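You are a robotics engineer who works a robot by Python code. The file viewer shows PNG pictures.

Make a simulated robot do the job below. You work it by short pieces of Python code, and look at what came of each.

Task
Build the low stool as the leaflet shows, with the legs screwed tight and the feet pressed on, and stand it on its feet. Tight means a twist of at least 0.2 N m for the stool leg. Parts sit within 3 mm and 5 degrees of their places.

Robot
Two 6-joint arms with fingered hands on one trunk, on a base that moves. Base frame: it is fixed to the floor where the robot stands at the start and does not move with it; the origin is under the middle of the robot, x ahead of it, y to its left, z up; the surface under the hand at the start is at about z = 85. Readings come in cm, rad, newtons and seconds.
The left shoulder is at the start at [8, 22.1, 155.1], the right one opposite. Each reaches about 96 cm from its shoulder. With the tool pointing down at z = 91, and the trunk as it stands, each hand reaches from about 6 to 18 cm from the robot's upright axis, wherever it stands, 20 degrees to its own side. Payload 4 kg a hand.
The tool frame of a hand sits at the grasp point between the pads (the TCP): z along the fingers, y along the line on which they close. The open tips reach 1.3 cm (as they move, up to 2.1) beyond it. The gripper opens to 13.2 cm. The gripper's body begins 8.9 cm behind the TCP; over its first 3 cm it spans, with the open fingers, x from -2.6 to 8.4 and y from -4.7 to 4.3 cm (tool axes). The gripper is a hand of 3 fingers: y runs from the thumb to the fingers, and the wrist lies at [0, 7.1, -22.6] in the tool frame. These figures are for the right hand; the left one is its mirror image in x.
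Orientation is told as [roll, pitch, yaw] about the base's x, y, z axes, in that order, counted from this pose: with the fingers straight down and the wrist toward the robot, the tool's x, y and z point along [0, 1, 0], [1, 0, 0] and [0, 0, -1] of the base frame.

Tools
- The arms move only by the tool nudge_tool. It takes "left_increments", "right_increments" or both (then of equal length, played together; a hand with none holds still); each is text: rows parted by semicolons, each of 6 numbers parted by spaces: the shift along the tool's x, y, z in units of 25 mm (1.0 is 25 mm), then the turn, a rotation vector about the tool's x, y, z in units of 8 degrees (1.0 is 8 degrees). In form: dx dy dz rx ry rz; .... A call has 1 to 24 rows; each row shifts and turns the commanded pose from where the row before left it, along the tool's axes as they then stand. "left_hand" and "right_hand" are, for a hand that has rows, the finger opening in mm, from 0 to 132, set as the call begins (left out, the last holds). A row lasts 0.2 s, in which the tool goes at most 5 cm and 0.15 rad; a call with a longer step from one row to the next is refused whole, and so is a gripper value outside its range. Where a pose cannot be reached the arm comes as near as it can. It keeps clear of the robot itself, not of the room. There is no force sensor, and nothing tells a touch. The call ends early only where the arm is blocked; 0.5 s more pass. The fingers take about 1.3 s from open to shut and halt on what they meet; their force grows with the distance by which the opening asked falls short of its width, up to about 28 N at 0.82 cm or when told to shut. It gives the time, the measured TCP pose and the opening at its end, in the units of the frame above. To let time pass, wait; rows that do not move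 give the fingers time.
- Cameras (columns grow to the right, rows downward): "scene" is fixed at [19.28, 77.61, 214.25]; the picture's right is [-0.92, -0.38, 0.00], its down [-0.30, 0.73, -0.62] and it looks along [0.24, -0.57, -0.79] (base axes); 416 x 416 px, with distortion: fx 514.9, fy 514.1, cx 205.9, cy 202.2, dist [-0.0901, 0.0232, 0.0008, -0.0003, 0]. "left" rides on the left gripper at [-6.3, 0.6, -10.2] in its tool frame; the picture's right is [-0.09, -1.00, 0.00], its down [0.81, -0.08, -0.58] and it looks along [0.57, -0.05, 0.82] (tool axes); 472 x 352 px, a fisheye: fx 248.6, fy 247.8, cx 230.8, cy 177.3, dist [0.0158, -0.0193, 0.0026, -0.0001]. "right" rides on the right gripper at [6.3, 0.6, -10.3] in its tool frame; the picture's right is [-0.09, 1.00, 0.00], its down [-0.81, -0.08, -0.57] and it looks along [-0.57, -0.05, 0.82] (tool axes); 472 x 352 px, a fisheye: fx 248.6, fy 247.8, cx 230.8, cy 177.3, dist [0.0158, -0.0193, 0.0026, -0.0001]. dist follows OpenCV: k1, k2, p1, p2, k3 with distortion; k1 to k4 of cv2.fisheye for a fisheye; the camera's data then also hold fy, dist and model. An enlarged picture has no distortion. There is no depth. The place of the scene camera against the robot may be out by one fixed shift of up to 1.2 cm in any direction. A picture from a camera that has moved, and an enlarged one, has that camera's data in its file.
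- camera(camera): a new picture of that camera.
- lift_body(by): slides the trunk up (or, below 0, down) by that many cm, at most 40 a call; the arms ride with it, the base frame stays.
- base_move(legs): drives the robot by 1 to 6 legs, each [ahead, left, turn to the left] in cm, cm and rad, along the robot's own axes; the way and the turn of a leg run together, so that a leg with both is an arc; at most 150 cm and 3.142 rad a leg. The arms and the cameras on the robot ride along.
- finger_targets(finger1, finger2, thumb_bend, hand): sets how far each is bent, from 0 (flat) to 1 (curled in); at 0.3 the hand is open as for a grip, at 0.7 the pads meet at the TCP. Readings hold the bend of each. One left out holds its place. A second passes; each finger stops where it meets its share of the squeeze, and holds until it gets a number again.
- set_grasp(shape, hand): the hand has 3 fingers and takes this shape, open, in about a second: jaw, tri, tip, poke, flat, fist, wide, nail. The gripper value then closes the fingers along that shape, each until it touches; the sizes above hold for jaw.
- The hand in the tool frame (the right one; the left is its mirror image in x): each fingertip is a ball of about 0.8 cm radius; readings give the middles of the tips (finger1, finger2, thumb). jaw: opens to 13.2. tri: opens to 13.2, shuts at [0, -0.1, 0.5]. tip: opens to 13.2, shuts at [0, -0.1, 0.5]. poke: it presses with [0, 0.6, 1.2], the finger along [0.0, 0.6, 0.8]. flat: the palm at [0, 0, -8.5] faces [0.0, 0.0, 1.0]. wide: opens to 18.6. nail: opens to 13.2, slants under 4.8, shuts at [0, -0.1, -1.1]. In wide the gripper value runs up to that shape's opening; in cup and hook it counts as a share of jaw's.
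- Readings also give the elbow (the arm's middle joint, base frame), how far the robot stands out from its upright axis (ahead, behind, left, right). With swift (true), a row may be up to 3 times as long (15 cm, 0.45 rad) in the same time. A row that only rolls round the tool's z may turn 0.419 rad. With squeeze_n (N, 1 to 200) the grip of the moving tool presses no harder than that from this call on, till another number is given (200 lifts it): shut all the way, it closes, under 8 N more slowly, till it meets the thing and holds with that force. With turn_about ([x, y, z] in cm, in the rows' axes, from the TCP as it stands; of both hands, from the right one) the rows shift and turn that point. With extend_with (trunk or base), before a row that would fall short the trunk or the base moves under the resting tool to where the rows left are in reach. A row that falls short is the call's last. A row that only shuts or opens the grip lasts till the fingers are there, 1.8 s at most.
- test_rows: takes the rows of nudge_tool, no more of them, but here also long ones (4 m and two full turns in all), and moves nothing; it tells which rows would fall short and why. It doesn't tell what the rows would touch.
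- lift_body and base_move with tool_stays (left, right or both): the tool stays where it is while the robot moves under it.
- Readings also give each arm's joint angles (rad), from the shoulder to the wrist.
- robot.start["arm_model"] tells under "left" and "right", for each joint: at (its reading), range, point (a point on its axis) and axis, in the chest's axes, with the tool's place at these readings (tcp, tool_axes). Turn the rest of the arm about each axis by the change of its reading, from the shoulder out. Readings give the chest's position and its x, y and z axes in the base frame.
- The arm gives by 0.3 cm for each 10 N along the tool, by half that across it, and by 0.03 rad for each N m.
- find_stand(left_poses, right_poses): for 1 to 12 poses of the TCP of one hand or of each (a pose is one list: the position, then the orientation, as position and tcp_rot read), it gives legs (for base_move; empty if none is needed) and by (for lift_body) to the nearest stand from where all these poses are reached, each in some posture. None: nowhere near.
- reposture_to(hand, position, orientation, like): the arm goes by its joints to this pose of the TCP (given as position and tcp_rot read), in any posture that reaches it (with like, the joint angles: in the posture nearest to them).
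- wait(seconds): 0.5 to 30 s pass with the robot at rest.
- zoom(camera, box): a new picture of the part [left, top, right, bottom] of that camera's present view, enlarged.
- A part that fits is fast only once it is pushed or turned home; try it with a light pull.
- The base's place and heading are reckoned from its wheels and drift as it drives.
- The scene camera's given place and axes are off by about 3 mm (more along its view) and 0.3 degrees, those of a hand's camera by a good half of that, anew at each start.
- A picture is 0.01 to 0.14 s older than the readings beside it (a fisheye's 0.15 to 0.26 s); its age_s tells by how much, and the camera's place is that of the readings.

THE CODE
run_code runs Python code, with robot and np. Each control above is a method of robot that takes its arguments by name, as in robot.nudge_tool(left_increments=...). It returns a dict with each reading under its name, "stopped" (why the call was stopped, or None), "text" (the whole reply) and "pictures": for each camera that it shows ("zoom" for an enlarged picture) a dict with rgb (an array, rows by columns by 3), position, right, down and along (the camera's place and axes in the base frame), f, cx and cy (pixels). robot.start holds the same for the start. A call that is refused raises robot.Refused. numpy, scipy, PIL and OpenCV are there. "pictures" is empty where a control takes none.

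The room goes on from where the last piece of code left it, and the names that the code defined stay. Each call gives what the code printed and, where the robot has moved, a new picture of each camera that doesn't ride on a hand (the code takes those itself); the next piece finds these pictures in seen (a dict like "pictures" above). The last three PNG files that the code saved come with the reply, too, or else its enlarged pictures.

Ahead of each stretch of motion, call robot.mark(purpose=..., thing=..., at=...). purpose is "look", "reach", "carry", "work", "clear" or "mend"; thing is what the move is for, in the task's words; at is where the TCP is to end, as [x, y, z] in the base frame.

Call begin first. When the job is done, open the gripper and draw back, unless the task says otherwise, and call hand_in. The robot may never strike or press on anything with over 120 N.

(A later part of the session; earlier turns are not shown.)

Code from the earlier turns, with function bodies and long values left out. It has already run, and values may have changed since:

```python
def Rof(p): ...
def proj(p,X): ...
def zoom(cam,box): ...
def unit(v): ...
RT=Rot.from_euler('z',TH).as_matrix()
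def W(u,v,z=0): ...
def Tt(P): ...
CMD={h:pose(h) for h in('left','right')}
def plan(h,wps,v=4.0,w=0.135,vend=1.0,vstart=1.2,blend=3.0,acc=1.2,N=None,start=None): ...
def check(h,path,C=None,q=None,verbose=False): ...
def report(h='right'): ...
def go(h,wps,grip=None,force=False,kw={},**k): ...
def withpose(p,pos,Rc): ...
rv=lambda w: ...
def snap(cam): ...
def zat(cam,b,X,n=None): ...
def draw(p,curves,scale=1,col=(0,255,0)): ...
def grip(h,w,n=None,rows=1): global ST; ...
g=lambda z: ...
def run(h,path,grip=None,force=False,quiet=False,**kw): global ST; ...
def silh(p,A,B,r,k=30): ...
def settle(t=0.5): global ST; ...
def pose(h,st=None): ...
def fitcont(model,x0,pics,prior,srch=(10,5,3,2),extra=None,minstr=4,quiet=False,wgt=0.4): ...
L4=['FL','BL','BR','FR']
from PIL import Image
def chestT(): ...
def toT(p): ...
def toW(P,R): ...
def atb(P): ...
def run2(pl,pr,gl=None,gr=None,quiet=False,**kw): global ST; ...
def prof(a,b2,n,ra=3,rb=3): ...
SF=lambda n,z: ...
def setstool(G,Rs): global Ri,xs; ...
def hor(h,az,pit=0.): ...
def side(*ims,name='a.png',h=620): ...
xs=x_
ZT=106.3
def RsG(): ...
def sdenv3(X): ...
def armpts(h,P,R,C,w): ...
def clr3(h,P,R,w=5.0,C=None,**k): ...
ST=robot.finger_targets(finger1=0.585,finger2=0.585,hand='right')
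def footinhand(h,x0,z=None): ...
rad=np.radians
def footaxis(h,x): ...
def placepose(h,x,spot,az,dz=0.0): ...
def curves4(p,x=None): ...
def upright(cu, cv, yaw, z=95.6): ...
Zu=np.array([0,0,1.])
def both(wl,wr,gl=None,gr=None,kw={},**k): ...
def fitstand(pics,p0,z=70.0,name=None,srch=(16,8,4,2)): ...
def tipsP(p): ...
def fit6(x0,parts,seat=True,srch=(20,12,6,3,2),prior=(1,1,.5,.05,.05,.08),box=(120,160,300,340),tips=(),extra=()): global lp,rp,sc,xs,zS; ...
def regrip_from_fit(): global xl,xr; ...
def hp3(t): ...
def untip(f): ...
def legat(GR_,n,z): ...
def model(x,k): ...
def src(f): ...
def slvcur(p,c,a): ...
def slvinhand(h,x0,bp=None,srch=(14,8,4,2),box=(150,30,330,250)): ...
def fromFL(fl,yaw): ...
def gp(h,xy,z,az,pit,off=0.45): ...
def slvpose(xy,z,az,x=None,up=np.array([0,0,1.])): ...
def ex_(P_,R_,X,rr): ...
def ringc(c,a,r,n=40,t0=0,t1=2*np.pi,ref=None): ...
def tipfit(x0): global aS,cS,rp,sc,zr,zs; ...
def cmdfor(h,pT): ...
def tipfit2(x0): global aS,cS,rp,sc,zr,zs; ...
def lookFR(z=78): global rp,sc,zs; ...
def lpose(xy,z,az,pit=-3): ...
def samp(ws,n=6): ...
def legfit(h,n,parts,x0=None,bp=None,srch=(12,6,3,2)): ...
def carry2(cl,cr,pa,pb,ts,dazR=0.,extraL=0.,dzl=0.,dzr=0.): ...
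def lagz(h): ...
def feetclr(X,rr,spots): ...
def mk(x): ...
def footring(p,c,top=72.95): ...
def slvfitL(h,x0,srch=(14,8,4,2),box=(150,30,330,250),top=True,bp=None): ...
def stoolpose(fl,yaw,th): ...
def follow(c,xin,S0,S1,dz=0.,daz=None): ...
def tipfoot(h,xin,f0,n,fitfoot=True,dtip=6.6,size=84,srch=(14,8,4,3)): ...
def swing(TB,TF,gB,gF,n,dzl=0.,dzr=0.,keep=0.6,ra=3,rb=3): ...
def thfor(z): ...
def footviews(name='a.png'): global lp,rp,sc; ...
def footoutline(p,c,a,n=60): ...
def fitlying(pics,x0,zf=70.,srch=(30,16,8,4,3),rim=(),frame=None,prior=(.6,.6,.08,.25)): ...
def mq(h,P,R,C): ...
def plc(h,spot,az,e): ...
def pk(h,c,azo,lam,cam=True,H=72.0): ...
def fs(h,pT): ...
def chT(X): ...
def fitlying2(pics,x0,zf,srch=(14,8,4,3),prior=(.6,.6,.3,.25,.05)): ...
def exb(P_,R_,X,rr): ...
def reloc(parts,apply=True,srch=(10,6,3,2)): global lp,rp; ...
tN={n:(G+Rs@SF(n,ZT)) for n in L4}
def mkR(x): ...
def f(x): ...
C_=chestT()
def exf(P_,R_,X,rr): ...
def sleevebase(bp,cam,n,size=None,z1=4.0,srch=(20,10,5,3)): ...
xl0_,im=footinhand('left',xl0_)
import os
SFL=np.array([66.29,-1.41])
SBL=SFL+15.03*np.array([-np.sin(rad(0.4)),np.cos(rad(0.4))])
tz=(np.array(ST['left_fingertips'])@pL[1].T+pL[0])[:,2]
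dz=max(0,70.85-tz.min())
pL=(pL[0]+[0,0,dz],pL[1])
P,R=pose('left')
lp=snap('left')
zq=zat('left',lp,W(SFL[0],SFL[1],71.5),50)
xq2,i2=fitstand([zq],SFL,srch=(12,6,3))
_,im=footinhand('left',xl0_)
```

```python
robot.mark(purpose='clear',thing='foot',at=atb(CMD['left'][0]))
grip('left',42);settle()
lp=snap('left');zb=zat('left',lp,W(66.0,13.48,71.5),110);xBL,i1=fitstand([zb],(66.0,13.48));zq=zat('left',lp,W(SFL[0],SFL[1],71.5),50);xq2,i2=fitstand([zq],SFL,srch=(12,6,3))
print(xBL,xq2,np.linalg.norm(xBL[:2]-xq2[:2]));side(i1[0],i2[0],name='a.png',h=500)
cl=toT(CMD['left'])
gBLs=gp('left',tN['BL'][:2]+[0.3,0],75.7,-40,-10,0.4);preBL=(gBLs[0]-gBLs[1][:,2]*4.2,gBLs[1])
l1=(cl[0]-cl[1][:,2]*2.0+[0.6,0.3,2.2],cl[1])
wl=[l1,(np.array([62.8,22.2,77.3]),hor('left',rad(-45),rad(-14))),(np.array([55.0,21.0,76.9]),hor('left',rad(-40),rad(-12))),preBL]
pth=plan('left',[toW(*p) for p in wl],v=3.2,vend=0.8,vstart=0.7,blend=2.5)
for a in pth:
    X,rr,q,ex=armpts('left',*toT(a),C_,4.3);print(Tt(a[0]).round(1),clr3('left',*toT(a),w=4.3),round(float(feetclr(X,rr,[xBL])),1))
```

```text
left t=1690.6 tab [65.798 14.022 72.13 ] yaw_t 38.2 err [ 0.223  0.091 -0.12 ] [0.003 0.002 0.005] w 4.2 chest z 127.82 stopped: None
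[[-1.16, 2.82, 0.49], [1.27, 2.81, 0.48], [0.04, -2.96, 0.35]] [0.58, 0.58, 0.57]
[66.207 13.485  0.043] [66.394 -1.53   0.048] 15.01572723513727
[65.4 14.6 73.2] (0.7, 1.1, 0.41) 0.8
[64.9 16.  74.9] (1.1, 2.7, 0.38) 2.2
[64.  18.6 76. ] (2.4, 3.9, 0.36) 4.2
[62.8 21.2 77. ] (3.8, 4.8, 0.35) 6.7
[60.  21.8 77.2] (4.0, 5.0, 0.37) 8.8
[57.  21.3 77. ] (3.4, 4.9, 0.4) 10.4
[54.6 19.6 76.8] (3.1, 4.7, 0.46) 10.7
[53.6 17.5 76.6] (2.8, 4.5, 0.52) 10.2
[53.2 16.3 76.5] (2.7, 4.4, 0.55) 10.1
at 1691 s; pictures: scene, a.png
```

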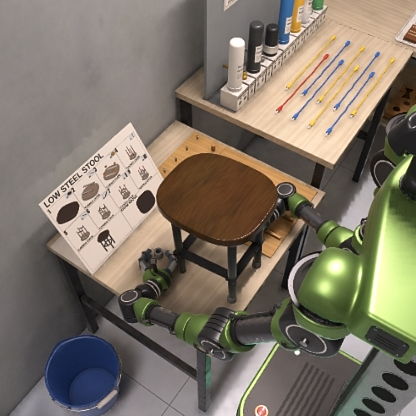

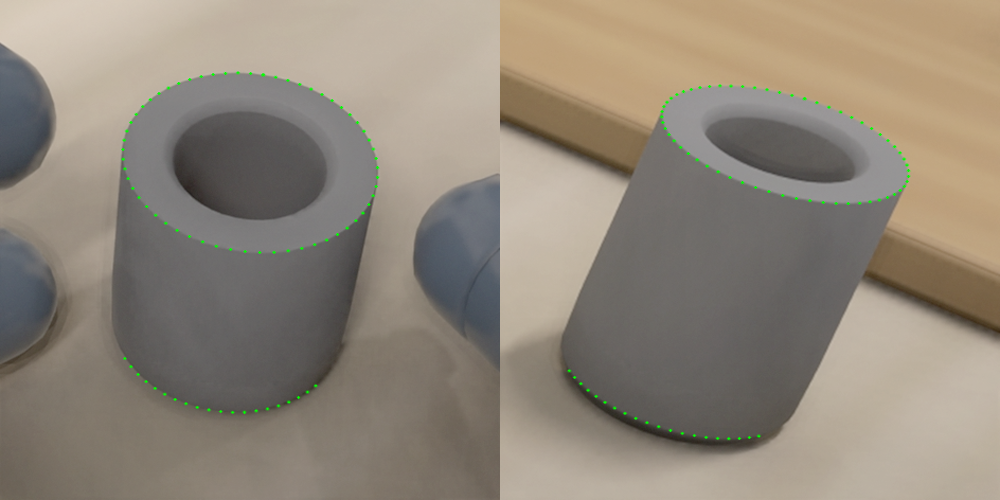

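```python
robot.mark(purpose='reach',thing='sleeve',at=atb(toW(*gBLs)[0]))
run('left',pth);settle();report('left');report('right')
lp=snap('left');rp=snap('right')
dl,Ll,i1=legfit('left','BL',[(97.6,105.5,1.25)],bp=lp);dr_,Lr,i2=legfit('right','FL',[(97.6,105.5,1.25)],bp=rp)
Rs,G=RsG();cBL=G+Rs@SF('BL',100.6)+np.r_[dl,0];cFL=G+Rs@SF('FL',100.6)+np.r_[dr_,0]
for h,c in(('left',cBL),('right',cFL)):
    P,R=toT(pose(h));print(h,c.round(2),(R.T@(c-P)).round(2))
print(dl,dr_);side(i1,i2,name='a.png',h=640)
```

```text
left t=1693.5 tab [53.059 16.428 76.31 ] yaw_t 50.1 err [-0.116  0.12  -0.189] [-0.001  0.003  0.003] w 4.27 chest z 128.02 stopped: None
left t=1694.0 tab [53.052 16.416 76.3  ] yaw_t 50.1 err [-0.123  0.107 -0.199] [-0.001  0.003  0.003] w 4.27 chest z 128.02 stopped: None
right t=1694.0 tab [53.049 -4.363 76.61 ] yaw_t -50.2 err [-0.238  0.202  0.111] [ 0.002  0.005 -0.003] w 4.15 chest z 128.02 stopped: None
fit {0: (78, 0.06)}
fit {0: (78, 0.28)}
left [57.01 13.45 75.78] [-0.35  0.26  4.96]
right [57.11 -1.21 75.81] [0.12 0.18 5.2 ]
[0.351 0.034] [0.34  0.432]
at 1694 s; pictures: scene, a.png
```

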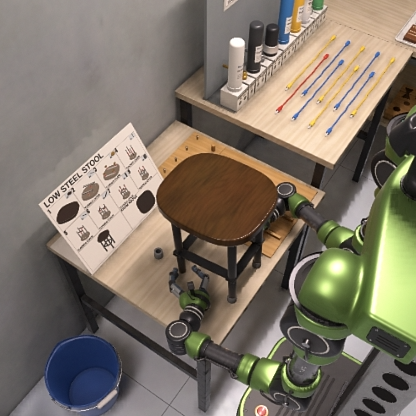

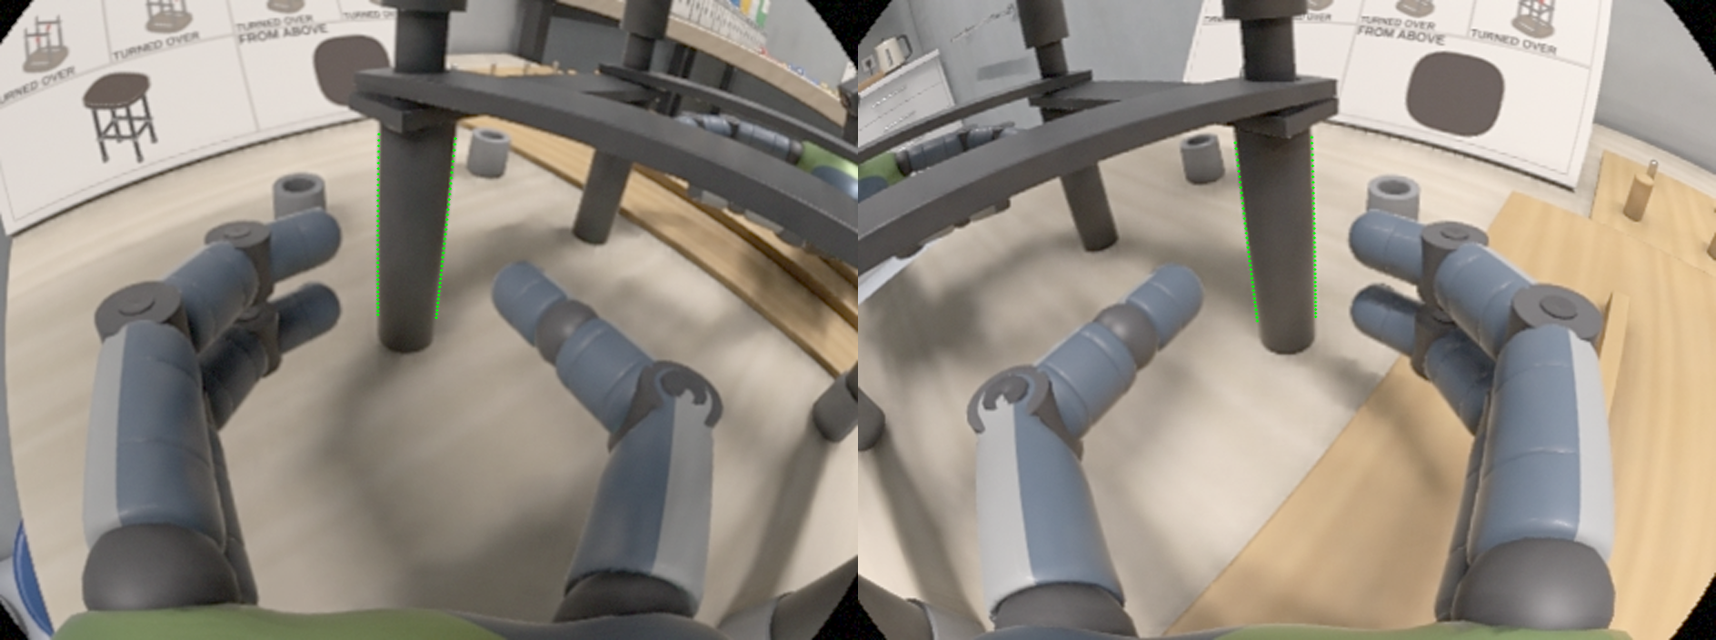

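```python
bBL,i1=sleevebase(lp,'left','BL');bFL,i2=sleevebase(rp,'right','FL');print(bBL,bFL)
up=-Rs[:,2];cBL=np.r_[bBL,70.07]+up*5.55;cFL=np.r_[bFL,70.07]+up*5.55
def slvgrip(h,c,az,pit,zt): R=hor(h,rad(az),rad(pit));return c-R[:,2]*zt,R
gl_=slvgrip('left',cBL,-40,-10,0.68);gr_=slvgrip('right',cFL,40,-10,0.68)
both([cmdfor('left',gl_)],[cmdfor('right',gr_)],v=1.5,vstart=0.8,vend=0.45);settle();report('left');report('right')
def slv0(h,c):
    P,R=toT(pose(h));a=R.T@up;cc=R.T@(c-up*0.75-P);return np.r_[cc,a[1]/abs(a[0]),a[2]/abs(a[0])]
xll,i1=slvfitL('left',slv0('left',cBL));xsl,i2=slvfitL('right',slv0('right',cFL));side(i1,i2,name='a.png',h=700)
```

```text
[56.315 13.688] [56.552 -1.454]
left t=1695.3 tab [56.044 14.    75.67 ] yaw_t 50.1 err [-0.188 -0.025 -0.258] [ 0.001 -0.     0.004] w 4.27 chest z 128.02 stopped: None
right t=1695.3 tab [56.43  -1.991 75.78 ] yaw_t -50.1 err [-0.153  0.082  0.162] [-0.     0.002 -0.004] w 4.15 chest z 128.02 stopped: None
left t=1695.8 tab [56.054 14.003 75.65 ] yaw_t 50.1 err [-0.178 -0.023 -0.278] [0.002 0.001 0.004] w 4.27 chest z 128.02 stopped: None
right t=1695.8 tab [56.455 -2.004 75.79 ] yaw_t -50.1 err [-0.128  0.068  0.172] [-0.     0.002 -0.004] w 4.15 chest z 128.02 stopped: None
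fit {0: (76, 0.2)}
left sleeve in hand [ 0.683 -0.026  0.963  0.042 -0.125] ctr [56.68 13.45 74.81] axis [ 0.063 -0.003  0.998]
fit {0: (76, 0.16)}
right sleeve in hand [-0.872 -0.064  0.91   0.034 -0.13 ] ctr [56.99 -1.48 74.77] axis [0.053 0.006 0.999]
at 1696 s; pictures: scene, a.png
```

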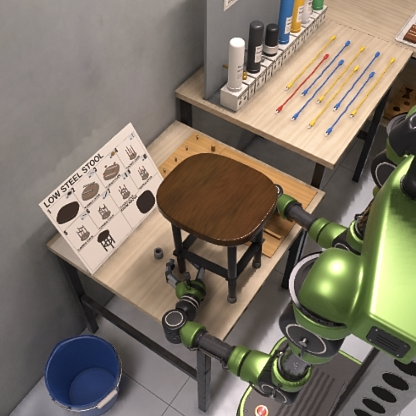

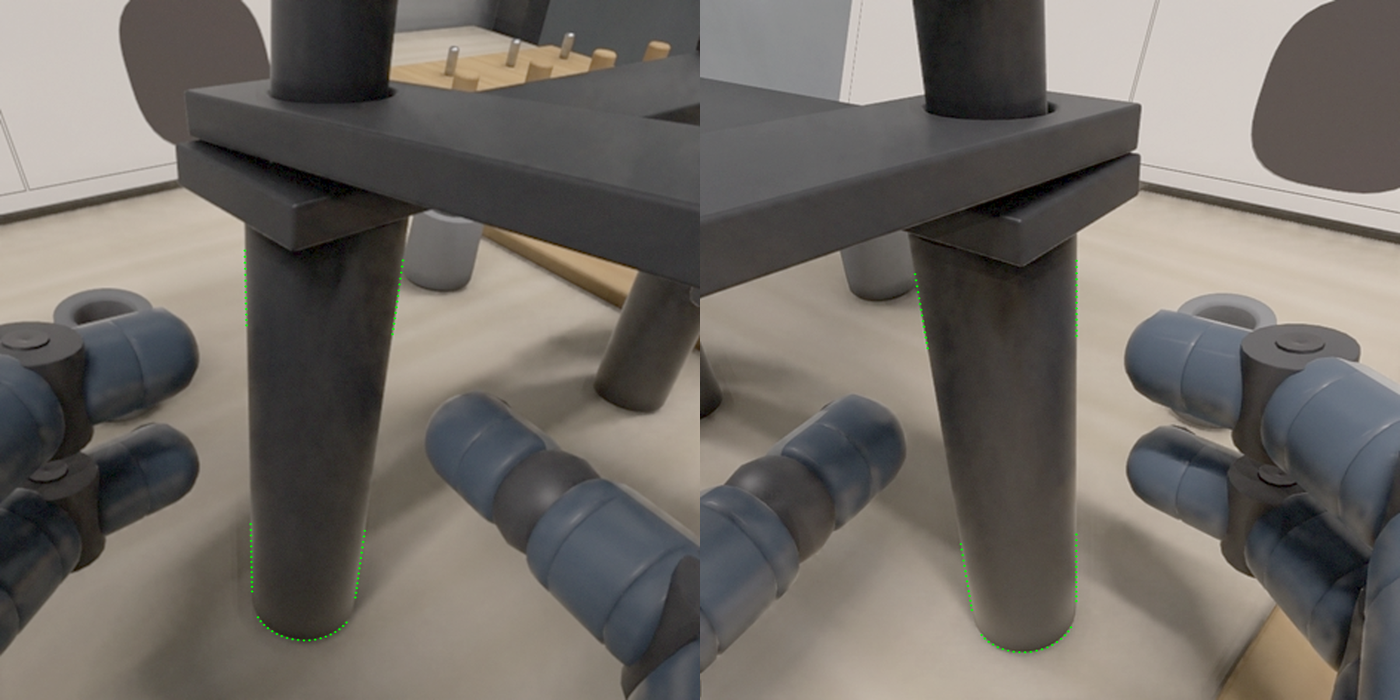

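```python
cl,cr=toT(CMD['left']),toT(CMD['right'])
run2([toW(cl[0]+unit(cl[1][:,2]*[1,1,0])*0.26,cl[1])],[toW(cr[0]+unit(cr[1][:,2]*[1,1,0])*0.2,cr[1])],quiet=True)
ST=robot.nudge_tool(left_increments='0 0 0 0 0 0',right_increments='0 0 0 0 0 0',left_hand=0,right_hand=0,squeeze_n=200)
settle();print(ST['left_width'],ST['right_width'])
xll,i1=slvfitL('left',xll-[0,0,0.25,0,0],srch=(8,4,2));xsl,i2=slvfitL('right',xsl-[0,0,0.2,0,0],srch=(8,4,2))
assert min(ST['left_width'],ST['right_width'])>1.9
robot.mark(purpose='work',thing='sleeve',at=atb(CMD['left'][0]+[0,0,2.1]))
cl,cr=toT(CMD['left']),toT(CMD['right']);ts=(0.15,0.4,0.65,0.87,1)
run2([toW(cl[0]+up*2.15*t,cl[1]) for t in ts],[toW(cr[0]+up*2.15*t,cr[1]) for t in ts]);settle()
report('left');report('right');print(ST['left_width'],ST['right_width'])
xll,im=slvfitL('left',xll,srch=(6,3,2));xsl,im2=slvfitL('right',xsl,srch=(6,3,2))
lp=snap('left');rp=snap('right');side(g(lp),g(rp),name='a.png',h=680)
```

```text
2.2 2.25
fit {0: (76, 0.09)}
left sleeve in hand [ 0.752  0.142  0.579  0.036 -0.125] ctr [56.89 13.76 75.02] axis [ 0.059 -0.008  0.998]
fit {0: (76, 0.14)}
right sleeve in hand [-0.955 -0.011  0.666  0.033 -0.135] ctr [57.03 -1.45 74.71] axis [0.05  0.005 0.999]
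left t=1700.5 tab [56.541 13.788 77.83 ] yaw_t 50.1 err [-0.009 -0.076 -0.245] [0.004 0.003 0.004] w 2.19 chest z 127.74 stopped: None
right t=1700.5 tab [56.796 -1.887 77.81 ] yaw_t -50.1 err [-0.059  0.051  0.045] [-0.     0.002 -0.004] w 2.25 chest z 127.74 stopped: None
left t=1701.0 tab [56.548 13.8   77.85 ] yaw_t 50.1 err [-0.002 -0.063 -0.225] [ 0.003 -0.     0.004] w 2.16 chest z 127.74 stopped: None
right t=1701.0 tab [56.783 -1.88  77.79 ] yaw_t -50.1 err [-0.072  0.058  0.025] [ 0.     0.005 -0.004] w 2.25 chest z 127.74 stopped: None
2.16 2.25
fit {0: (71, 0.21)}
left sleeve in hand [ 0.795  0.116  0.61   0.037 -0.134] ctr [56.98 13.6  76.96] axis [ 0.052 -0.002  0.999]
fit {0: (76, 0.25)}
right sleeve in hand [-1.091 -0.022  0.751  0.028 -0.142] ctr [57.19 -1.51 76.58] axis [0.043 0.002 0.999]
at 1701 s; pictures: scene, a.png
```

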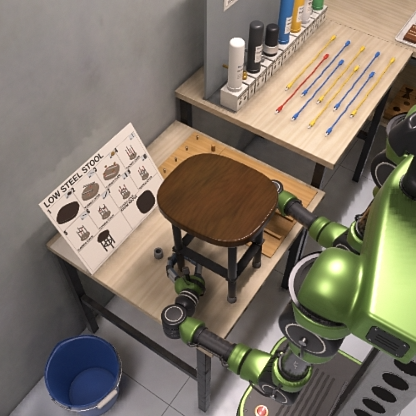

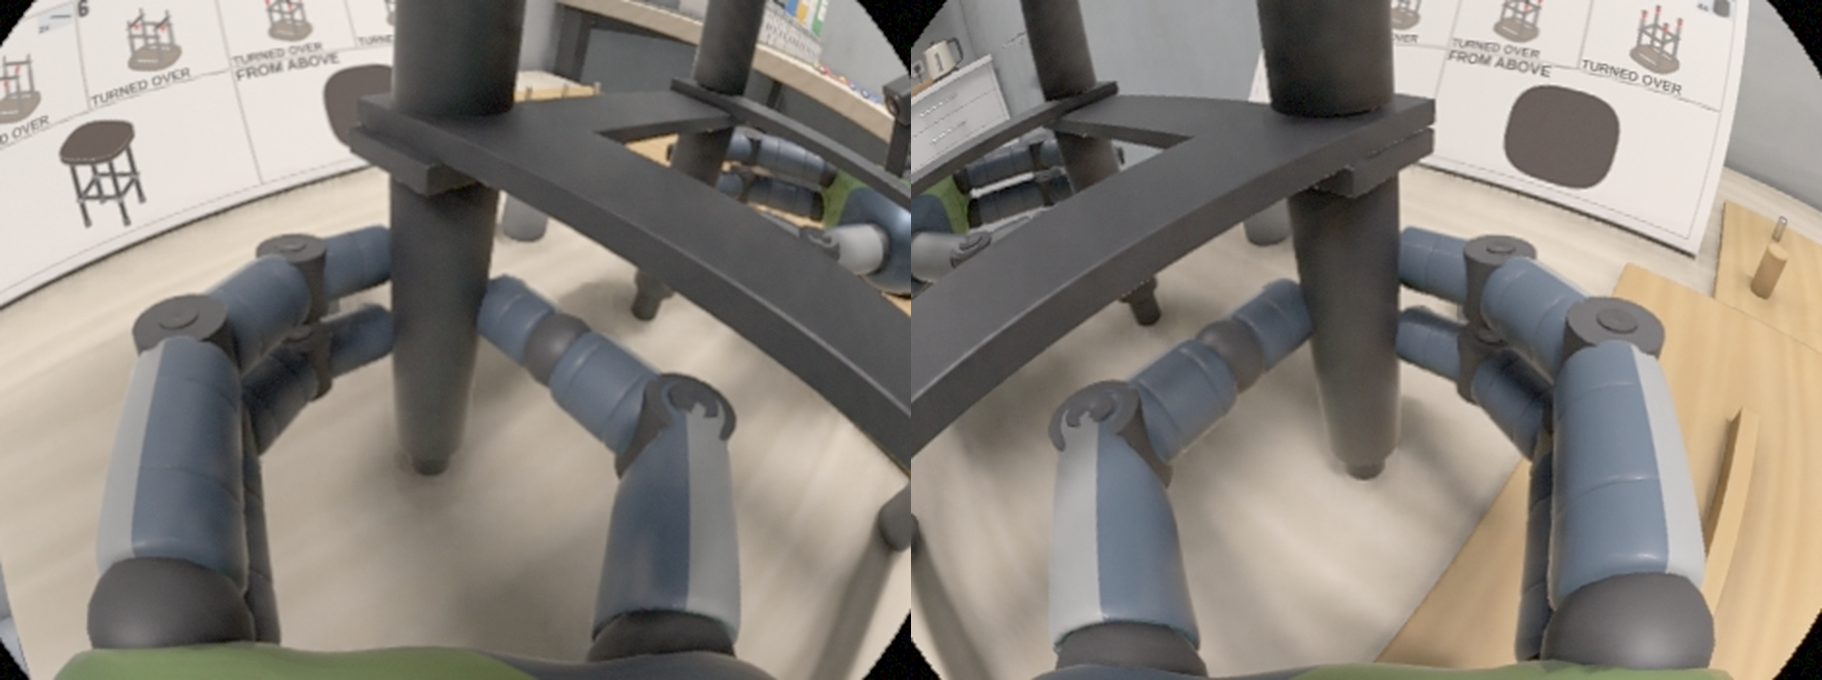

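```python
def stoolpose2(nm,yaw,ph,zn=71.15):
    t=tipsP([0,0,yaw]);G,Rs=upright(*(np.array(nm)-(t['FR']+t['BR'])/2),yaw);ey=np.array([-np.sin(yaw),np.cos(yaw),0]);ex=np.array([np.cos(yaw),np.sin(yaw),0])
    G=G+[0,0,zn-70.08];piv=np.r_[nm,70]-1.36*np.sign(ph)*ex;Q=rv(-ey*ph);return piv+Q@(G-piv),Q@Rs
nm0=np.array([37.55,5.80]);yaw2=rad(0.5)
S0=stoolpose2(nm0,yaw2,rad(-3.2));print({n:(S0[0]+S0[1]@SF(n,ZT)).round(2) for n in L4})
PH=rad(7.2);S1=stoolpose2(nm0+[5,0],yaw2,PH);print({n:(S1[0]+S1[1]@SF(n,ZT)).round(2) for n in L4})
cl,cr=toT(CMD['left']),toT(CMD['right'])
phs=np.radians([-2.8,-2.0,-1.0,0.2,1.4,2.6,3.8,4.9,5.9,6.6,7.0,7.2]);dus=[0,0,0.2,0.6,1.2,1.9,2.6,3.3,3.95,4.5,4.85,5.0]
L_=[];R_=[]
for i,(ph,du) in enumerate(zip(phs,dus)):
    S=stoolpose2(nm0+[du,0],yaw2,ph);k=min(1,(i+1)/2);L_.append(follow(cl,xll,S0,S,0.1*k));R_.append(follow(cr,xsl,S0,S,0.45*k))
print(check('left',L_),check('right',R_))
for h,p in(('left',L_[-1]),('right',R_[-1])):
    X,rr,q,ex=armpts(h,*toT(p),chestT(),2.3);print(h,Tt(p[0]),(RT.T@p[1])[:,2],(sdenv3(X)-rr).min())
robot.mark(purpose='carry',thing='stool',at=atb(R_[-1][0]+W(5.6,0,-2.3)))
run2(L_,R_);settle();report('left');report('right');print(ST['left_width'],ST['right_width'])
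xll,im=slvfitL('left',xll,srch=(12,6,3,2));xsl,im2=slvfitL('right',xsl,srch=(12,6,3,2))
setstool(*S1)
PARTS7={'scene':[('FR',80,92.5,1.24),('BR',80,92.5,1.24),('FR',97,103,1.25),('BR',97,103,1.25),('BL',86,92.5,1.24)],'right':[('BL',90,93,1.24),('FL',92,93.2,1.24)],'left':[('FL',90,93,1.24),('BL',92,93.2,1.24)]}
fit6(xs,PARTS7,srch=(14,8,5,3,2),box=(110,140,290,320))
```

```text
{'FL': array([56.6 , -1.57, 70.09]), 'BL': array([56.48, 13.48, 70.09]), 'BR': array([37.53, 13.3 , 71.14]), 'FR': array([37.69, -1.7 , 71.14])}
{'FL': array([61.27, -1.57, 73.61]), 'BL': array([61.15, 13.48, 73.61]), 'BR': array([42.33, 13.3 , 71.23]), 'FR': array([42.48, -1.7 , 71.23])}
(0.617, 0.02, array([-0.003,  0.032,  0.   ,  1.438,  1.484, -1.375, -0.152])) (0.322, 0.02, array([ 0.281,  0.083,  0.   ,  1.377,  1.459, -1.651, -0.191]))
left [59.768 13.834 81.579] [ 0.773 -0.636 -0.034] 7.999273618779585
right [60.15  -1.968 81.657] [ 0.771  0.634 -0.032] 5.929051311524131
left t=1704.0 tab [59.435 13.735 81.21 ] yaw_t 50.0 err [-0.333 -0.099 -0.369] [-0.001  0.007 -0.005] w 2.14 chest z 127.92 stopped: None
right t=1704.0 tab [60.009 -1.891 81.6  ] yaw_t -50.3 err [-0.142  0.077 -0.057] [ 0.001  0.012 -0.   ] w 2.26 chest z 127.92 stopped: None
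left t=1704.6 tab [59.488 13.73  81.19 ] yaw_t 50.0 err [-0.279 -0.104 -0.389] [-0.001  0.007 -0.005] w 2.13 chest z 127.92 stopped: None
right t=1704.6 tab [60.099 -1.917 81.66 ] yaw_t -50.3 err [-0.051  0.051  0.003] [-0.002  0.008 -0.   ] w 2.25 chest z 127.92 stopped: None
2.13 2.25
fit {0: (72, 0.2)}
left sleeve in hand [ 0.904  0.001  0.538  0.041 -0.135] ctr [59.94 13.49 80.27] axis [-0.12   0.003  0.993]
fit {0: (74, 0.26)}
right sleeve in hand [-1.35  -0.129  0.562  0.039 -0.117] ctr [60.51 -1.62 80.28] axis [-0.109  0.01   0.994]
fit {0: (283, 0.41), 1: (29, 0.59), 2: (23, 0.43)}
planar [48.16  5.85] yaw 1.4 tilt 7.1 {'FL': [60.89, -1.72, 73.75], 'BL': [60.55, 13.33, 73.54], 'BR': [41.73, 12.84, 71.21], 'FR': [42.1, -2.16, 71.42]}
left BR in tool [  0.   -12.76 -13.98] [ 0.989 -0.045  0.141]
right FR in tool [  0.   -12.15 -14.85] [-0.992 -0.029  0.126]
at 1705 s; pictures: scene, b.png, a.png
```

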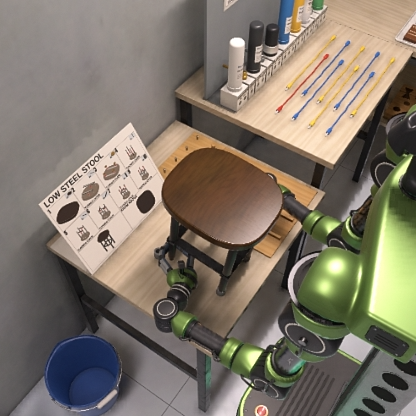

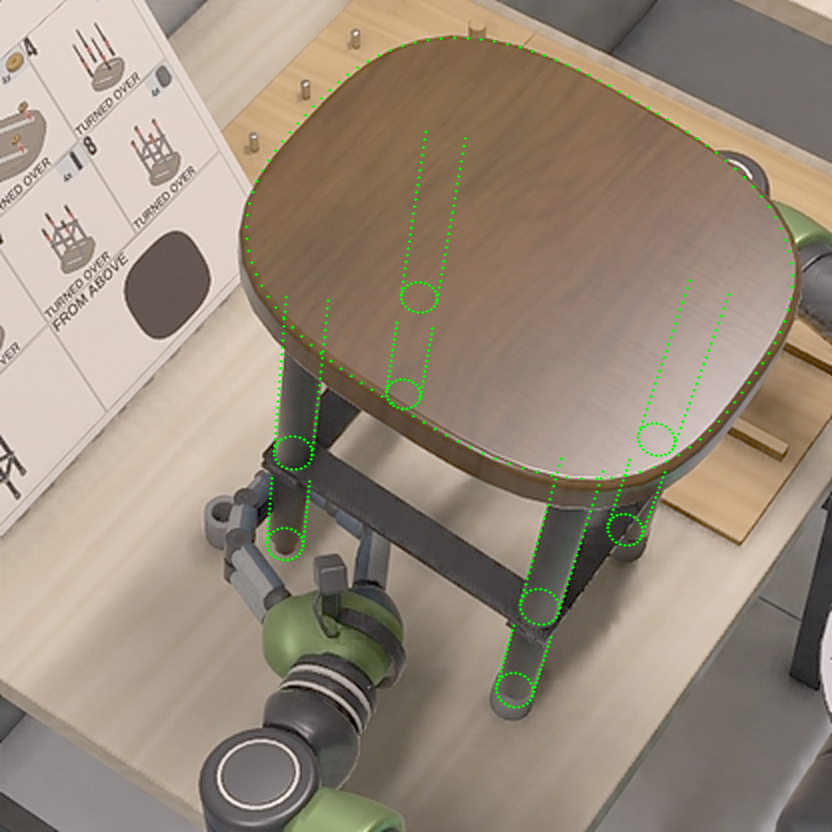

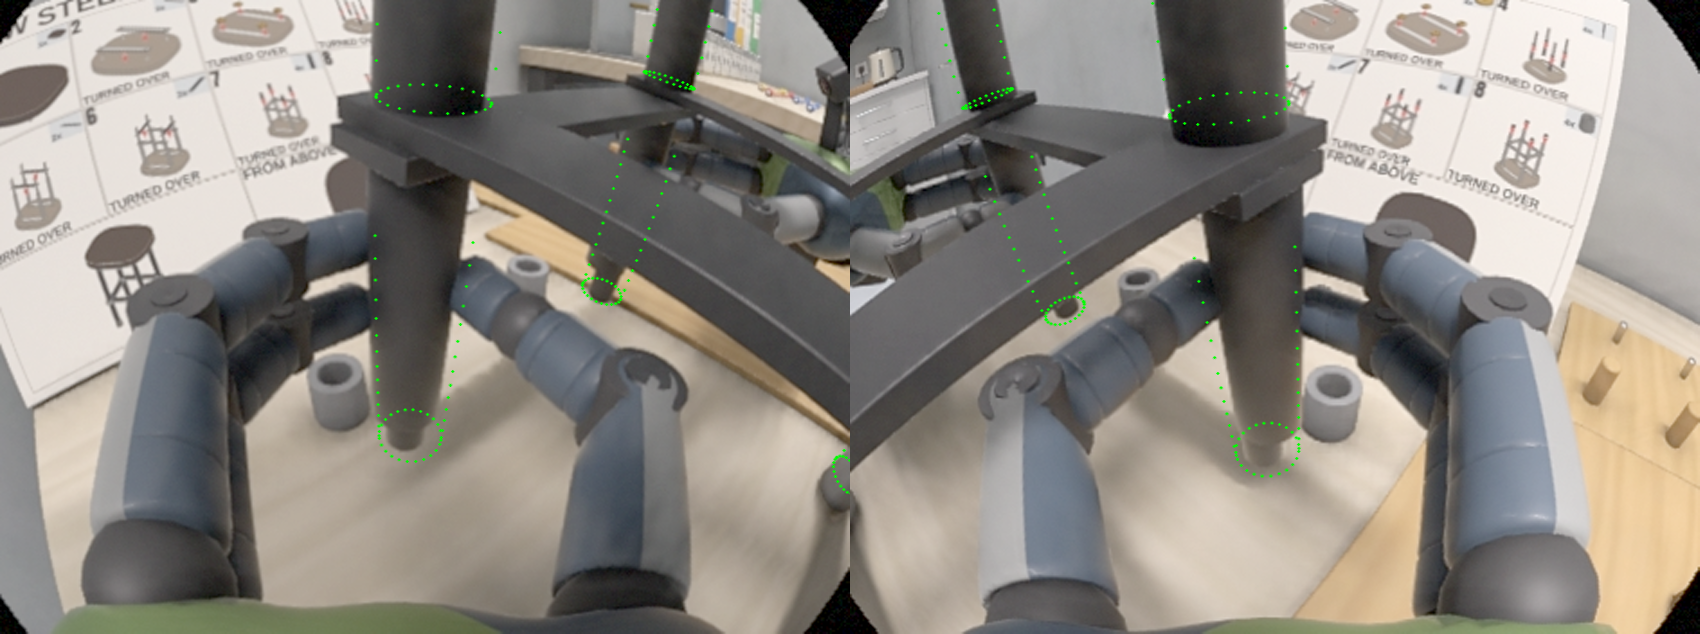

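```python
TBL,xBL,i1=tipfoot('left',xll,xBL,'BL',dtip=6.85,srch=(24,12,6,3));TFL,xFL,i2=tipfoot('right',xsl,np.r_[SFL,0],'FL',dtip=6.85,srch=(24,12,6,3))
side(i1,i2,name='a.png',h=800)
```

```text
left BL tip [60.68 13.47 73.28] (sleeve-based [60.76 13.47 73.47] ) foot [66.16 13.44  0.  ] foot-tip [ 5.48 -0.03]
right FL tip [61.23 -1.65 73.46] (sleeve-based [61.26 -1.68 73.47] ) foot [66.38 -1.51 -0.  ] foot-tip [5.15 0.14]
at 1705 s; pictures: a.png
```

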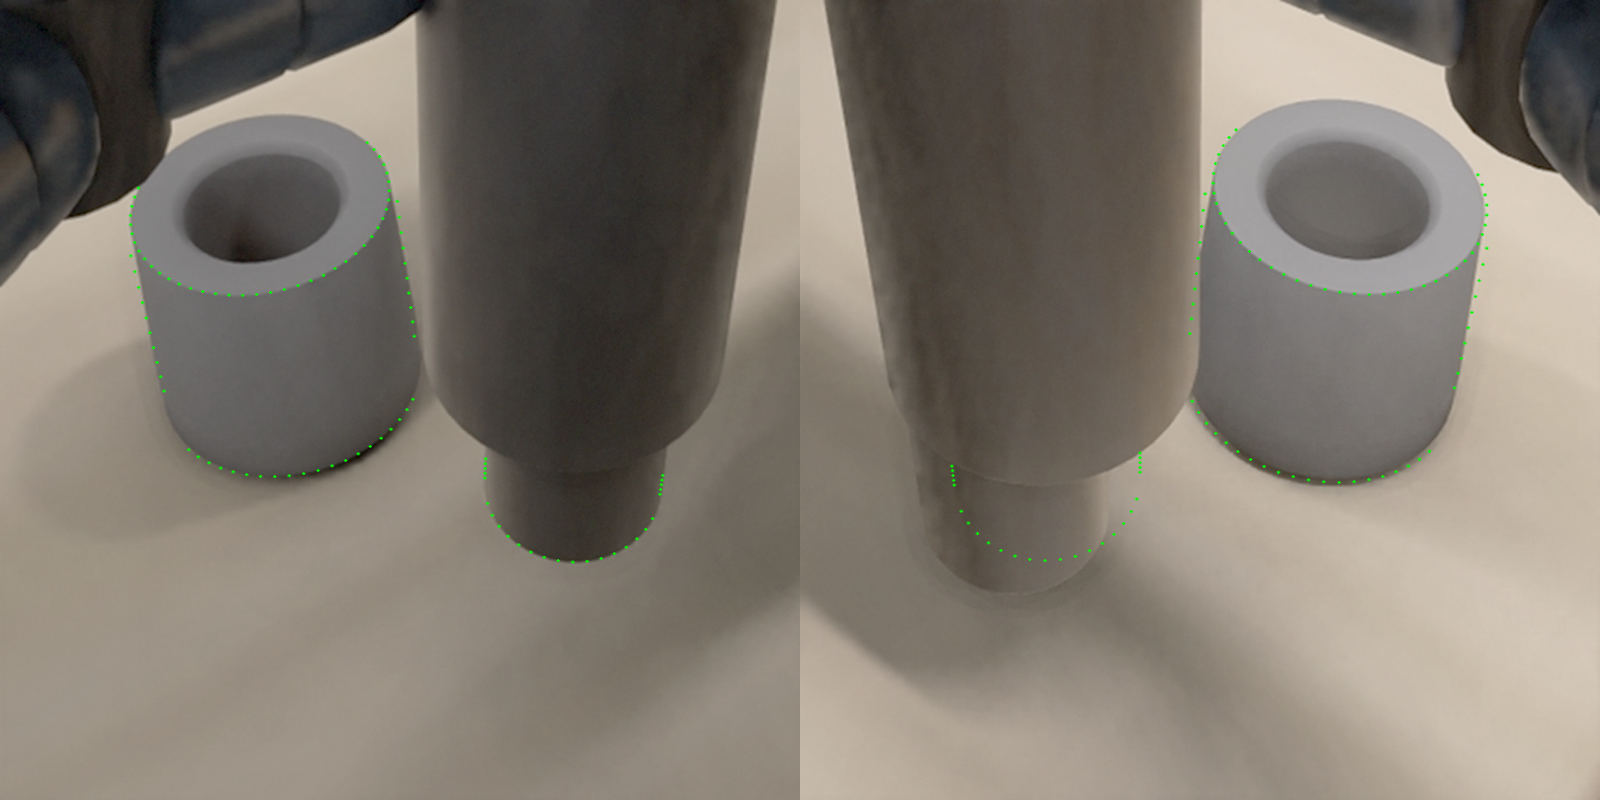

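```python
def tipfoot(h,xin,f0,n,dtip=6.95,size=84,srch=(14,8,4,3),t0=(0,0,0),tsr=(22,14,8,4,3)):
    bp=snap(h);P,R=pose(h);sg=1 if h=='right' else -1;c=P+R@xin[:3];a=R@unit(np.array([sg,xin[3],xin[4]]));Rs,G=RsG();al=W(*(-Rs[:,2]))
    T0=c-a*dtip;F0_=W(f0[0],f0[1],71.8);uv=(proj(bp,T0)+proj(bp,F0_))/2;sz=max(size,np.abs(proj(bp,T0)-proj(bp,F0_)).max()+56)
    z=withpose(zoom(h,(uv[0]-sz/2,uv[1]-sz/2,uv[0]+sz/2,uv[1]+sz/2)),bp['position'],Rof(bp))
    def mt(x,k):
        T=T0+W(*x);return silh(z,T+0.25*al,T+0.8*al,0.79,8)+[ringc(T+0.2*al,al,0.79,16,-1.2,1.2,z['position'])]
    xt_=fitcont(mt,np.array(t0,float),[z],np.array([.15,.15,.1]),srch=tsr,minstr=1.0,quiet=True);T=Tt(T0+W(*xt_))
    def mf(x,k):
        C0=W(x[0],x[1],72.95+x[2]);return [ringc(C0,Zu,1.38,40,-2.0,2.0,z['position']),ringc(C0-2.78*Zu,Zu,1.5,20,-1.0,1.0,z['position'])]
    xf=fitcont(mf,np.r_[f0[:2],0.],[z],np.array([.4,.4,.05]),srch=srch,minstr=1.5,quiet=True)
    print(h,n,'tip',T.round(2),'d',xt_.round(2),'foot',xf.round(2),'foot-tip',(xf[:2]-T[:2]).round(2))
    return T,xf,draw(dict(z,rgb=g(z)),mt(xt_,0)+mf(xf,0),800/z['rgb'].shape[0]),xt_
TBL,xBL,i1,dL=tipfoot('left',xll,xBL,'BL');TFL,xFL,i2,dR=tipfoot('right',xsl,xFL,'FL',t0=(-0.25,0.1,-0.05))
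side(i1,i2,name='a.png',h=800);print(np.linalg.norm(TBL[:2]-TFL[:2]),np.linalg.norm(xBL[:2]-xFL[:2]))
```

```text
left BL tip [60.64 13.48 73.35] d [-0.14  0.02 -0.03] foot [66.14 13.45  0.01] foot-tip [ 5.5  -0.03]
right FL tip [60.9 -1.6 73.3] d [-0.37  0.08 -0.08] foot [66.36 -1.52  0.01] foot-tip [5.45 0.08]
15.087670417158849 14.977015976833737
at 1705 s; pictures: a.png
```

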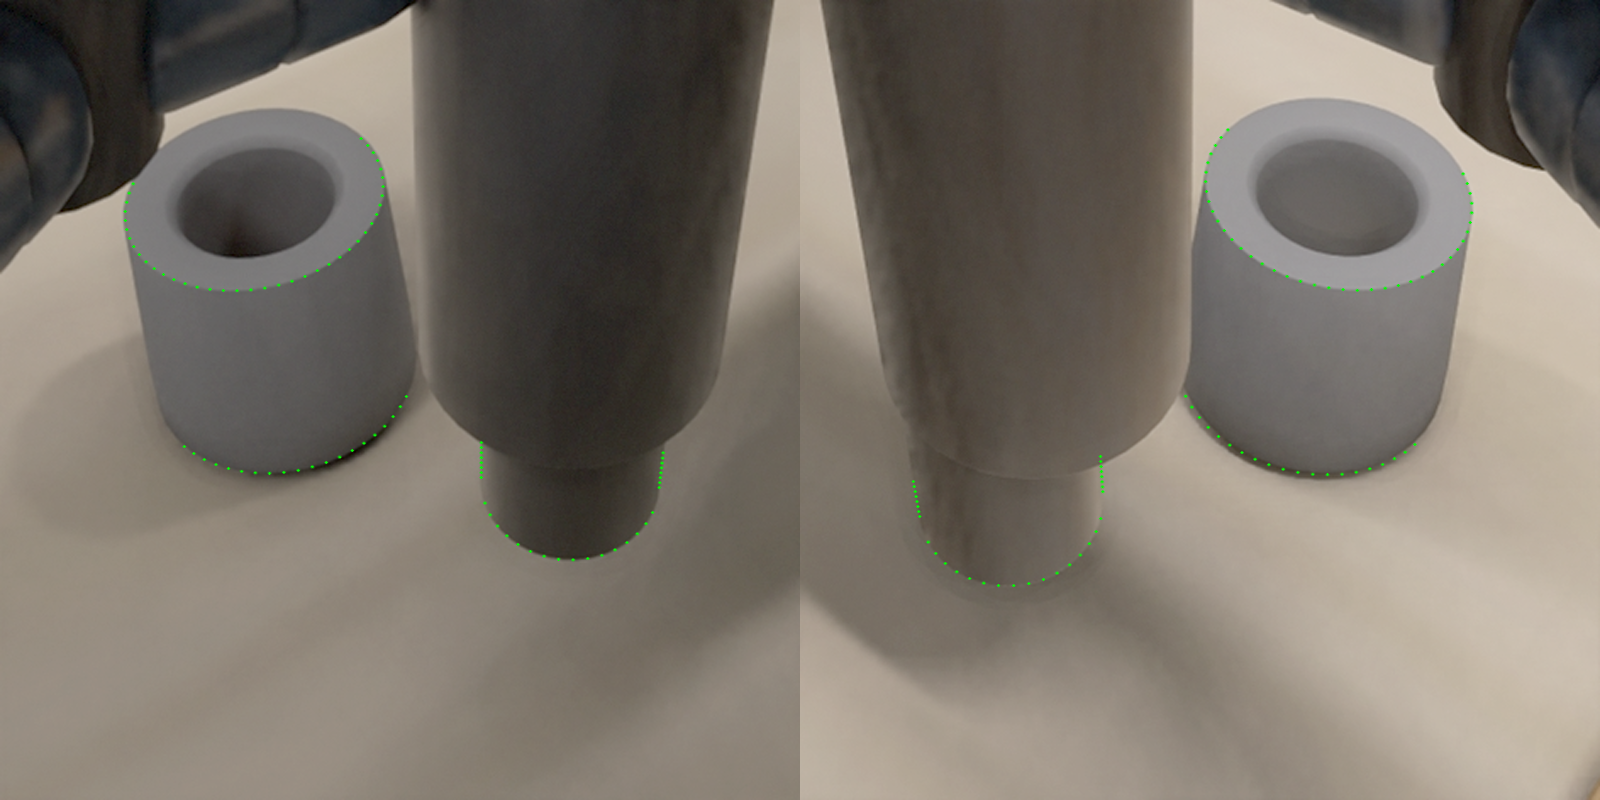

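```python
nm1=np.array([41.95,5.6]);yaw2=rad(1.0);PH0=rad(6.4);PH1=rad(7.65)
S0=stoolpose2(nm1,yaw2,PH0);print({n:(S0[0]+S0[1]@SF(n,ZT)).round(2) for n in L4})
cl,cr=toT(CMD['left']),toT(CMD['right']);L_=[];R_=[]
for i,du in enumerate(prof(0,5.42,10,3,4)):
    S=stoolpose2(nm1+[du,0.02*du/5.4],yaw2,PH0+(PH1-PH0)*min(1,(i+1)/3));k=min(1,(i+1)/3);L_.append(follow(cl,xll,S0,S,0));R_.append(follow(cr,xsl,S0,S,0.1*k))
print({n:(S[0]+S[1]@SF(n,ZT)).round(2) for n in L4})
run2(L_,R_);settle();report('left');report('right');print(ST['left_width'],ST['right_width'])
setstool(*S)
xll,im=slvfitL('left',xll,srch=(12,6,3,2));xsl,im2=slvfitL('right',xsl,srch=(12,6,3,2))
TBL,xBL,i1,dL=tipfoot('left',xll,xBL,'BL',t0=dL,tsr=(14,8,4,3),srch=(20,10,5,3));TFL,xFL,i2,dR=tipfoot('right',xsl,xFL,'FL',t0=dR,tsr=(14,8,4,3),srch=(20,10,5,3))
side(i1,i2,name='a.png',h=800)
```

```text
{'FL': array([60.78, -1.61, 73.33]), 'BL': array([60.53, 13.44, 73.33]), 'BR': array([41.68, 13.1 , 71.21]), 'FR': array([41.96, -1.9 , 71.22])}
{'FL': array([66.13, -1.59, 73.76]), 'BL': array([65.87, 13.46, 73.77]), 'BR': array([47.07, 13.12, 71.24]), 'FR': array([47.36, -1.89, 71.24])}
left t=1707.0 tab [64.612 13.841 81.36 ] yaw_t 50.3 err [-0.306  0.007 -0.636] [ 0.006  0.01  -0.002] w 2.12 chest z 127.85 stopped: None
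right t=1707.0 tab [65.047 -1.845 82.19 ] yaw_t -50.3 err [-0.277  0.122  0.01 ] [-0.     0.007  0.002] w 2.25 chest z 127.85 stopped: None
left t=1707.5 tab [64.651 13.852 81.37 ] yaw_t 50.4 err [-0.268  0.018 -0.626] [ 0.006  0.01  -0.   ] w 2.12 chest z 127.85 stopped: None
right t=1707.5 tab [65.054 -1.978 82.41 ] yaw_t -50.3 err [-0.27  -0.011  0.23 ] [-0.     0.007  0.002] w 2.22 chest z 127.85 stopped: None
2.12 2.22
fit {0: (74, 0.22)}
left sleeve in hand [ 1.024 -0.075  0.524  0.057 -0.134] ctr [65.07 13.59 80.33] axis [-0.128  0.007  0.992]
fit {0: (60, 0.2)}
right sleeve in hand [-1.484 -0.259  0.343  0.051 -0.115] ctr [65.25 -1.73 80.9 ] axis [-0.123 -0.     0.992]
left BL tip [65.81 13.58 73.42] d [-0.15  0.04 -0.01] foot [66.12 13.6   0.01] foot-tip [0.32 0.02]
right FL tip [65.59 -1.75 73.85] d [-0.52 -0.02 -0.15] foot [66.37 -1.44  0.01] foot-tip [0.78 0.31]
at 1708 s; pictures: scene, a.png
```

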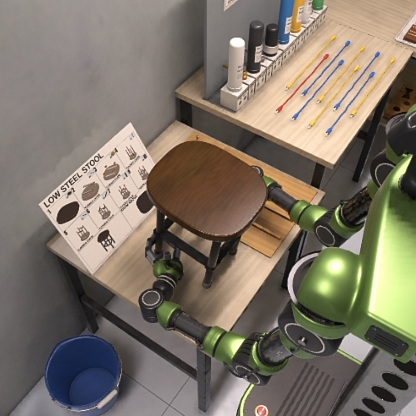

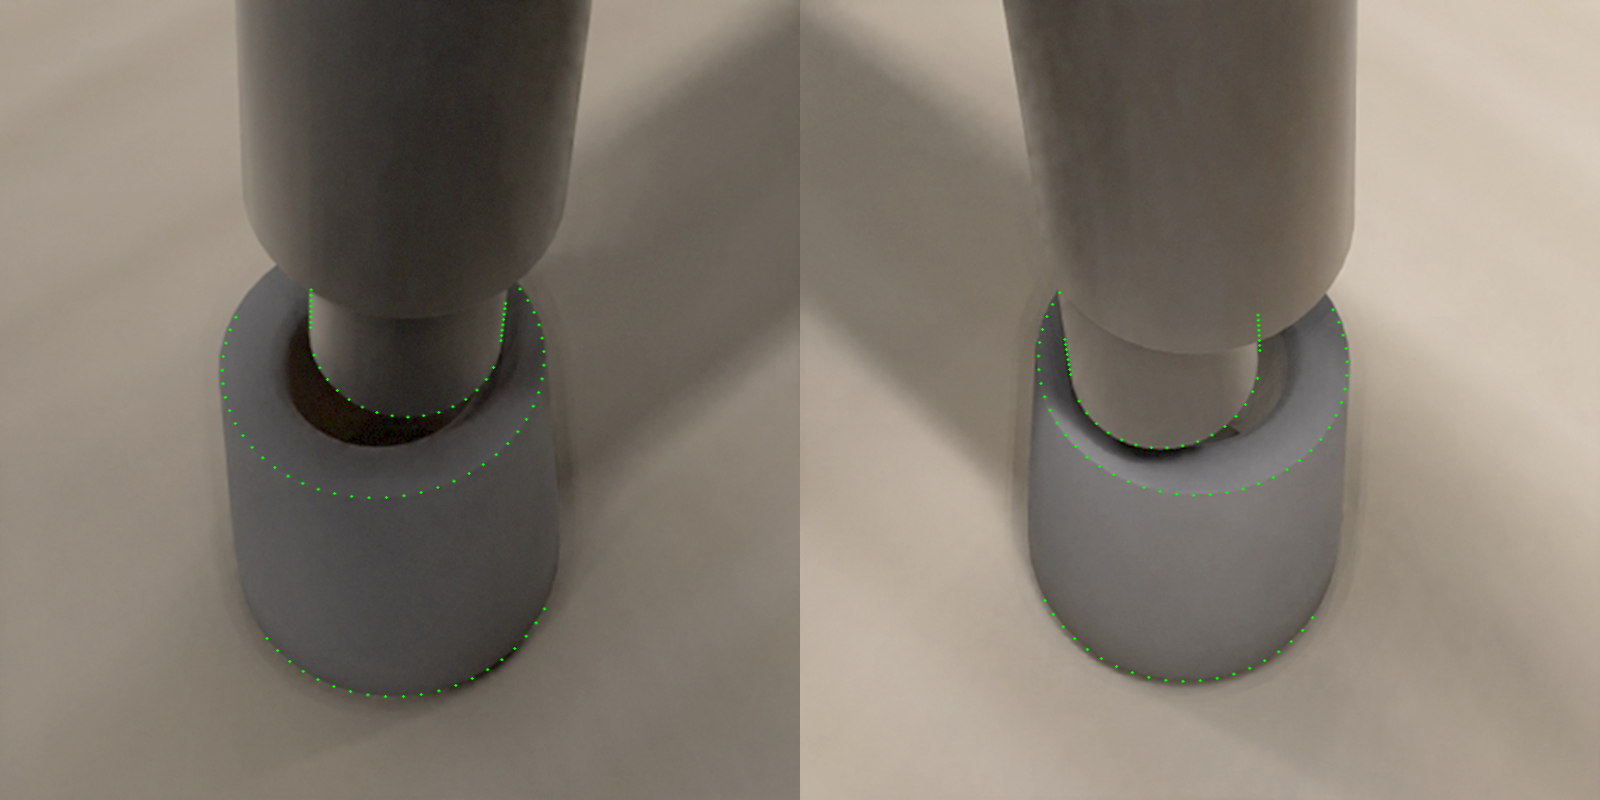

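```python
PARTS7['scene']=[('BR',80,92.5,1.24),('FR',98,103,1.25),('BR',97,103,1.25),('BL',86,92.5,1.24)]
fit6(xs,PARTS7,srch=(14,8,5,3,2),box=(110,120,290,300))
side(im,im2,name='c.png',h=800);print(ST['right_fingertips'],ST['left_fingertips'],ST['right_joint angles'])
```

```text
fit {0: (262, 0.44), 1: (32, 1.08), 2: (15, 0.64)}
planar [53.09  6.04] yaw 0.4 tilt 7.2 {'FL': [65.75, -1.73, 73.92], 'BL': [65.65, 13.31, 73.71], 'BR': [46.83, 13.13, 71.34], 'FR': [46.96, -1.87, 71.55]}
left BR in tool [  0.   -12.59 -14.2 ] [ 0.989 -0.062  0.134]
right FR in tool [  0.   -12.57 -14.7 ] [-0.993 -0.039  0.108]
[[1.21, 1.39, 0.42], [-1.16, 1.33, 0.38], [0.01, -1.77, 0.21]] [[-1.16, 1.61, 0.36], [1.15, 1.59, 0.43], [0.0, -1.77, 0.28]] [0.25, 0.206, 0.0, 1.236, 1.466, -1.62, -0.225]
at 1708 s; pictures: b.png, a.png, c.png
```

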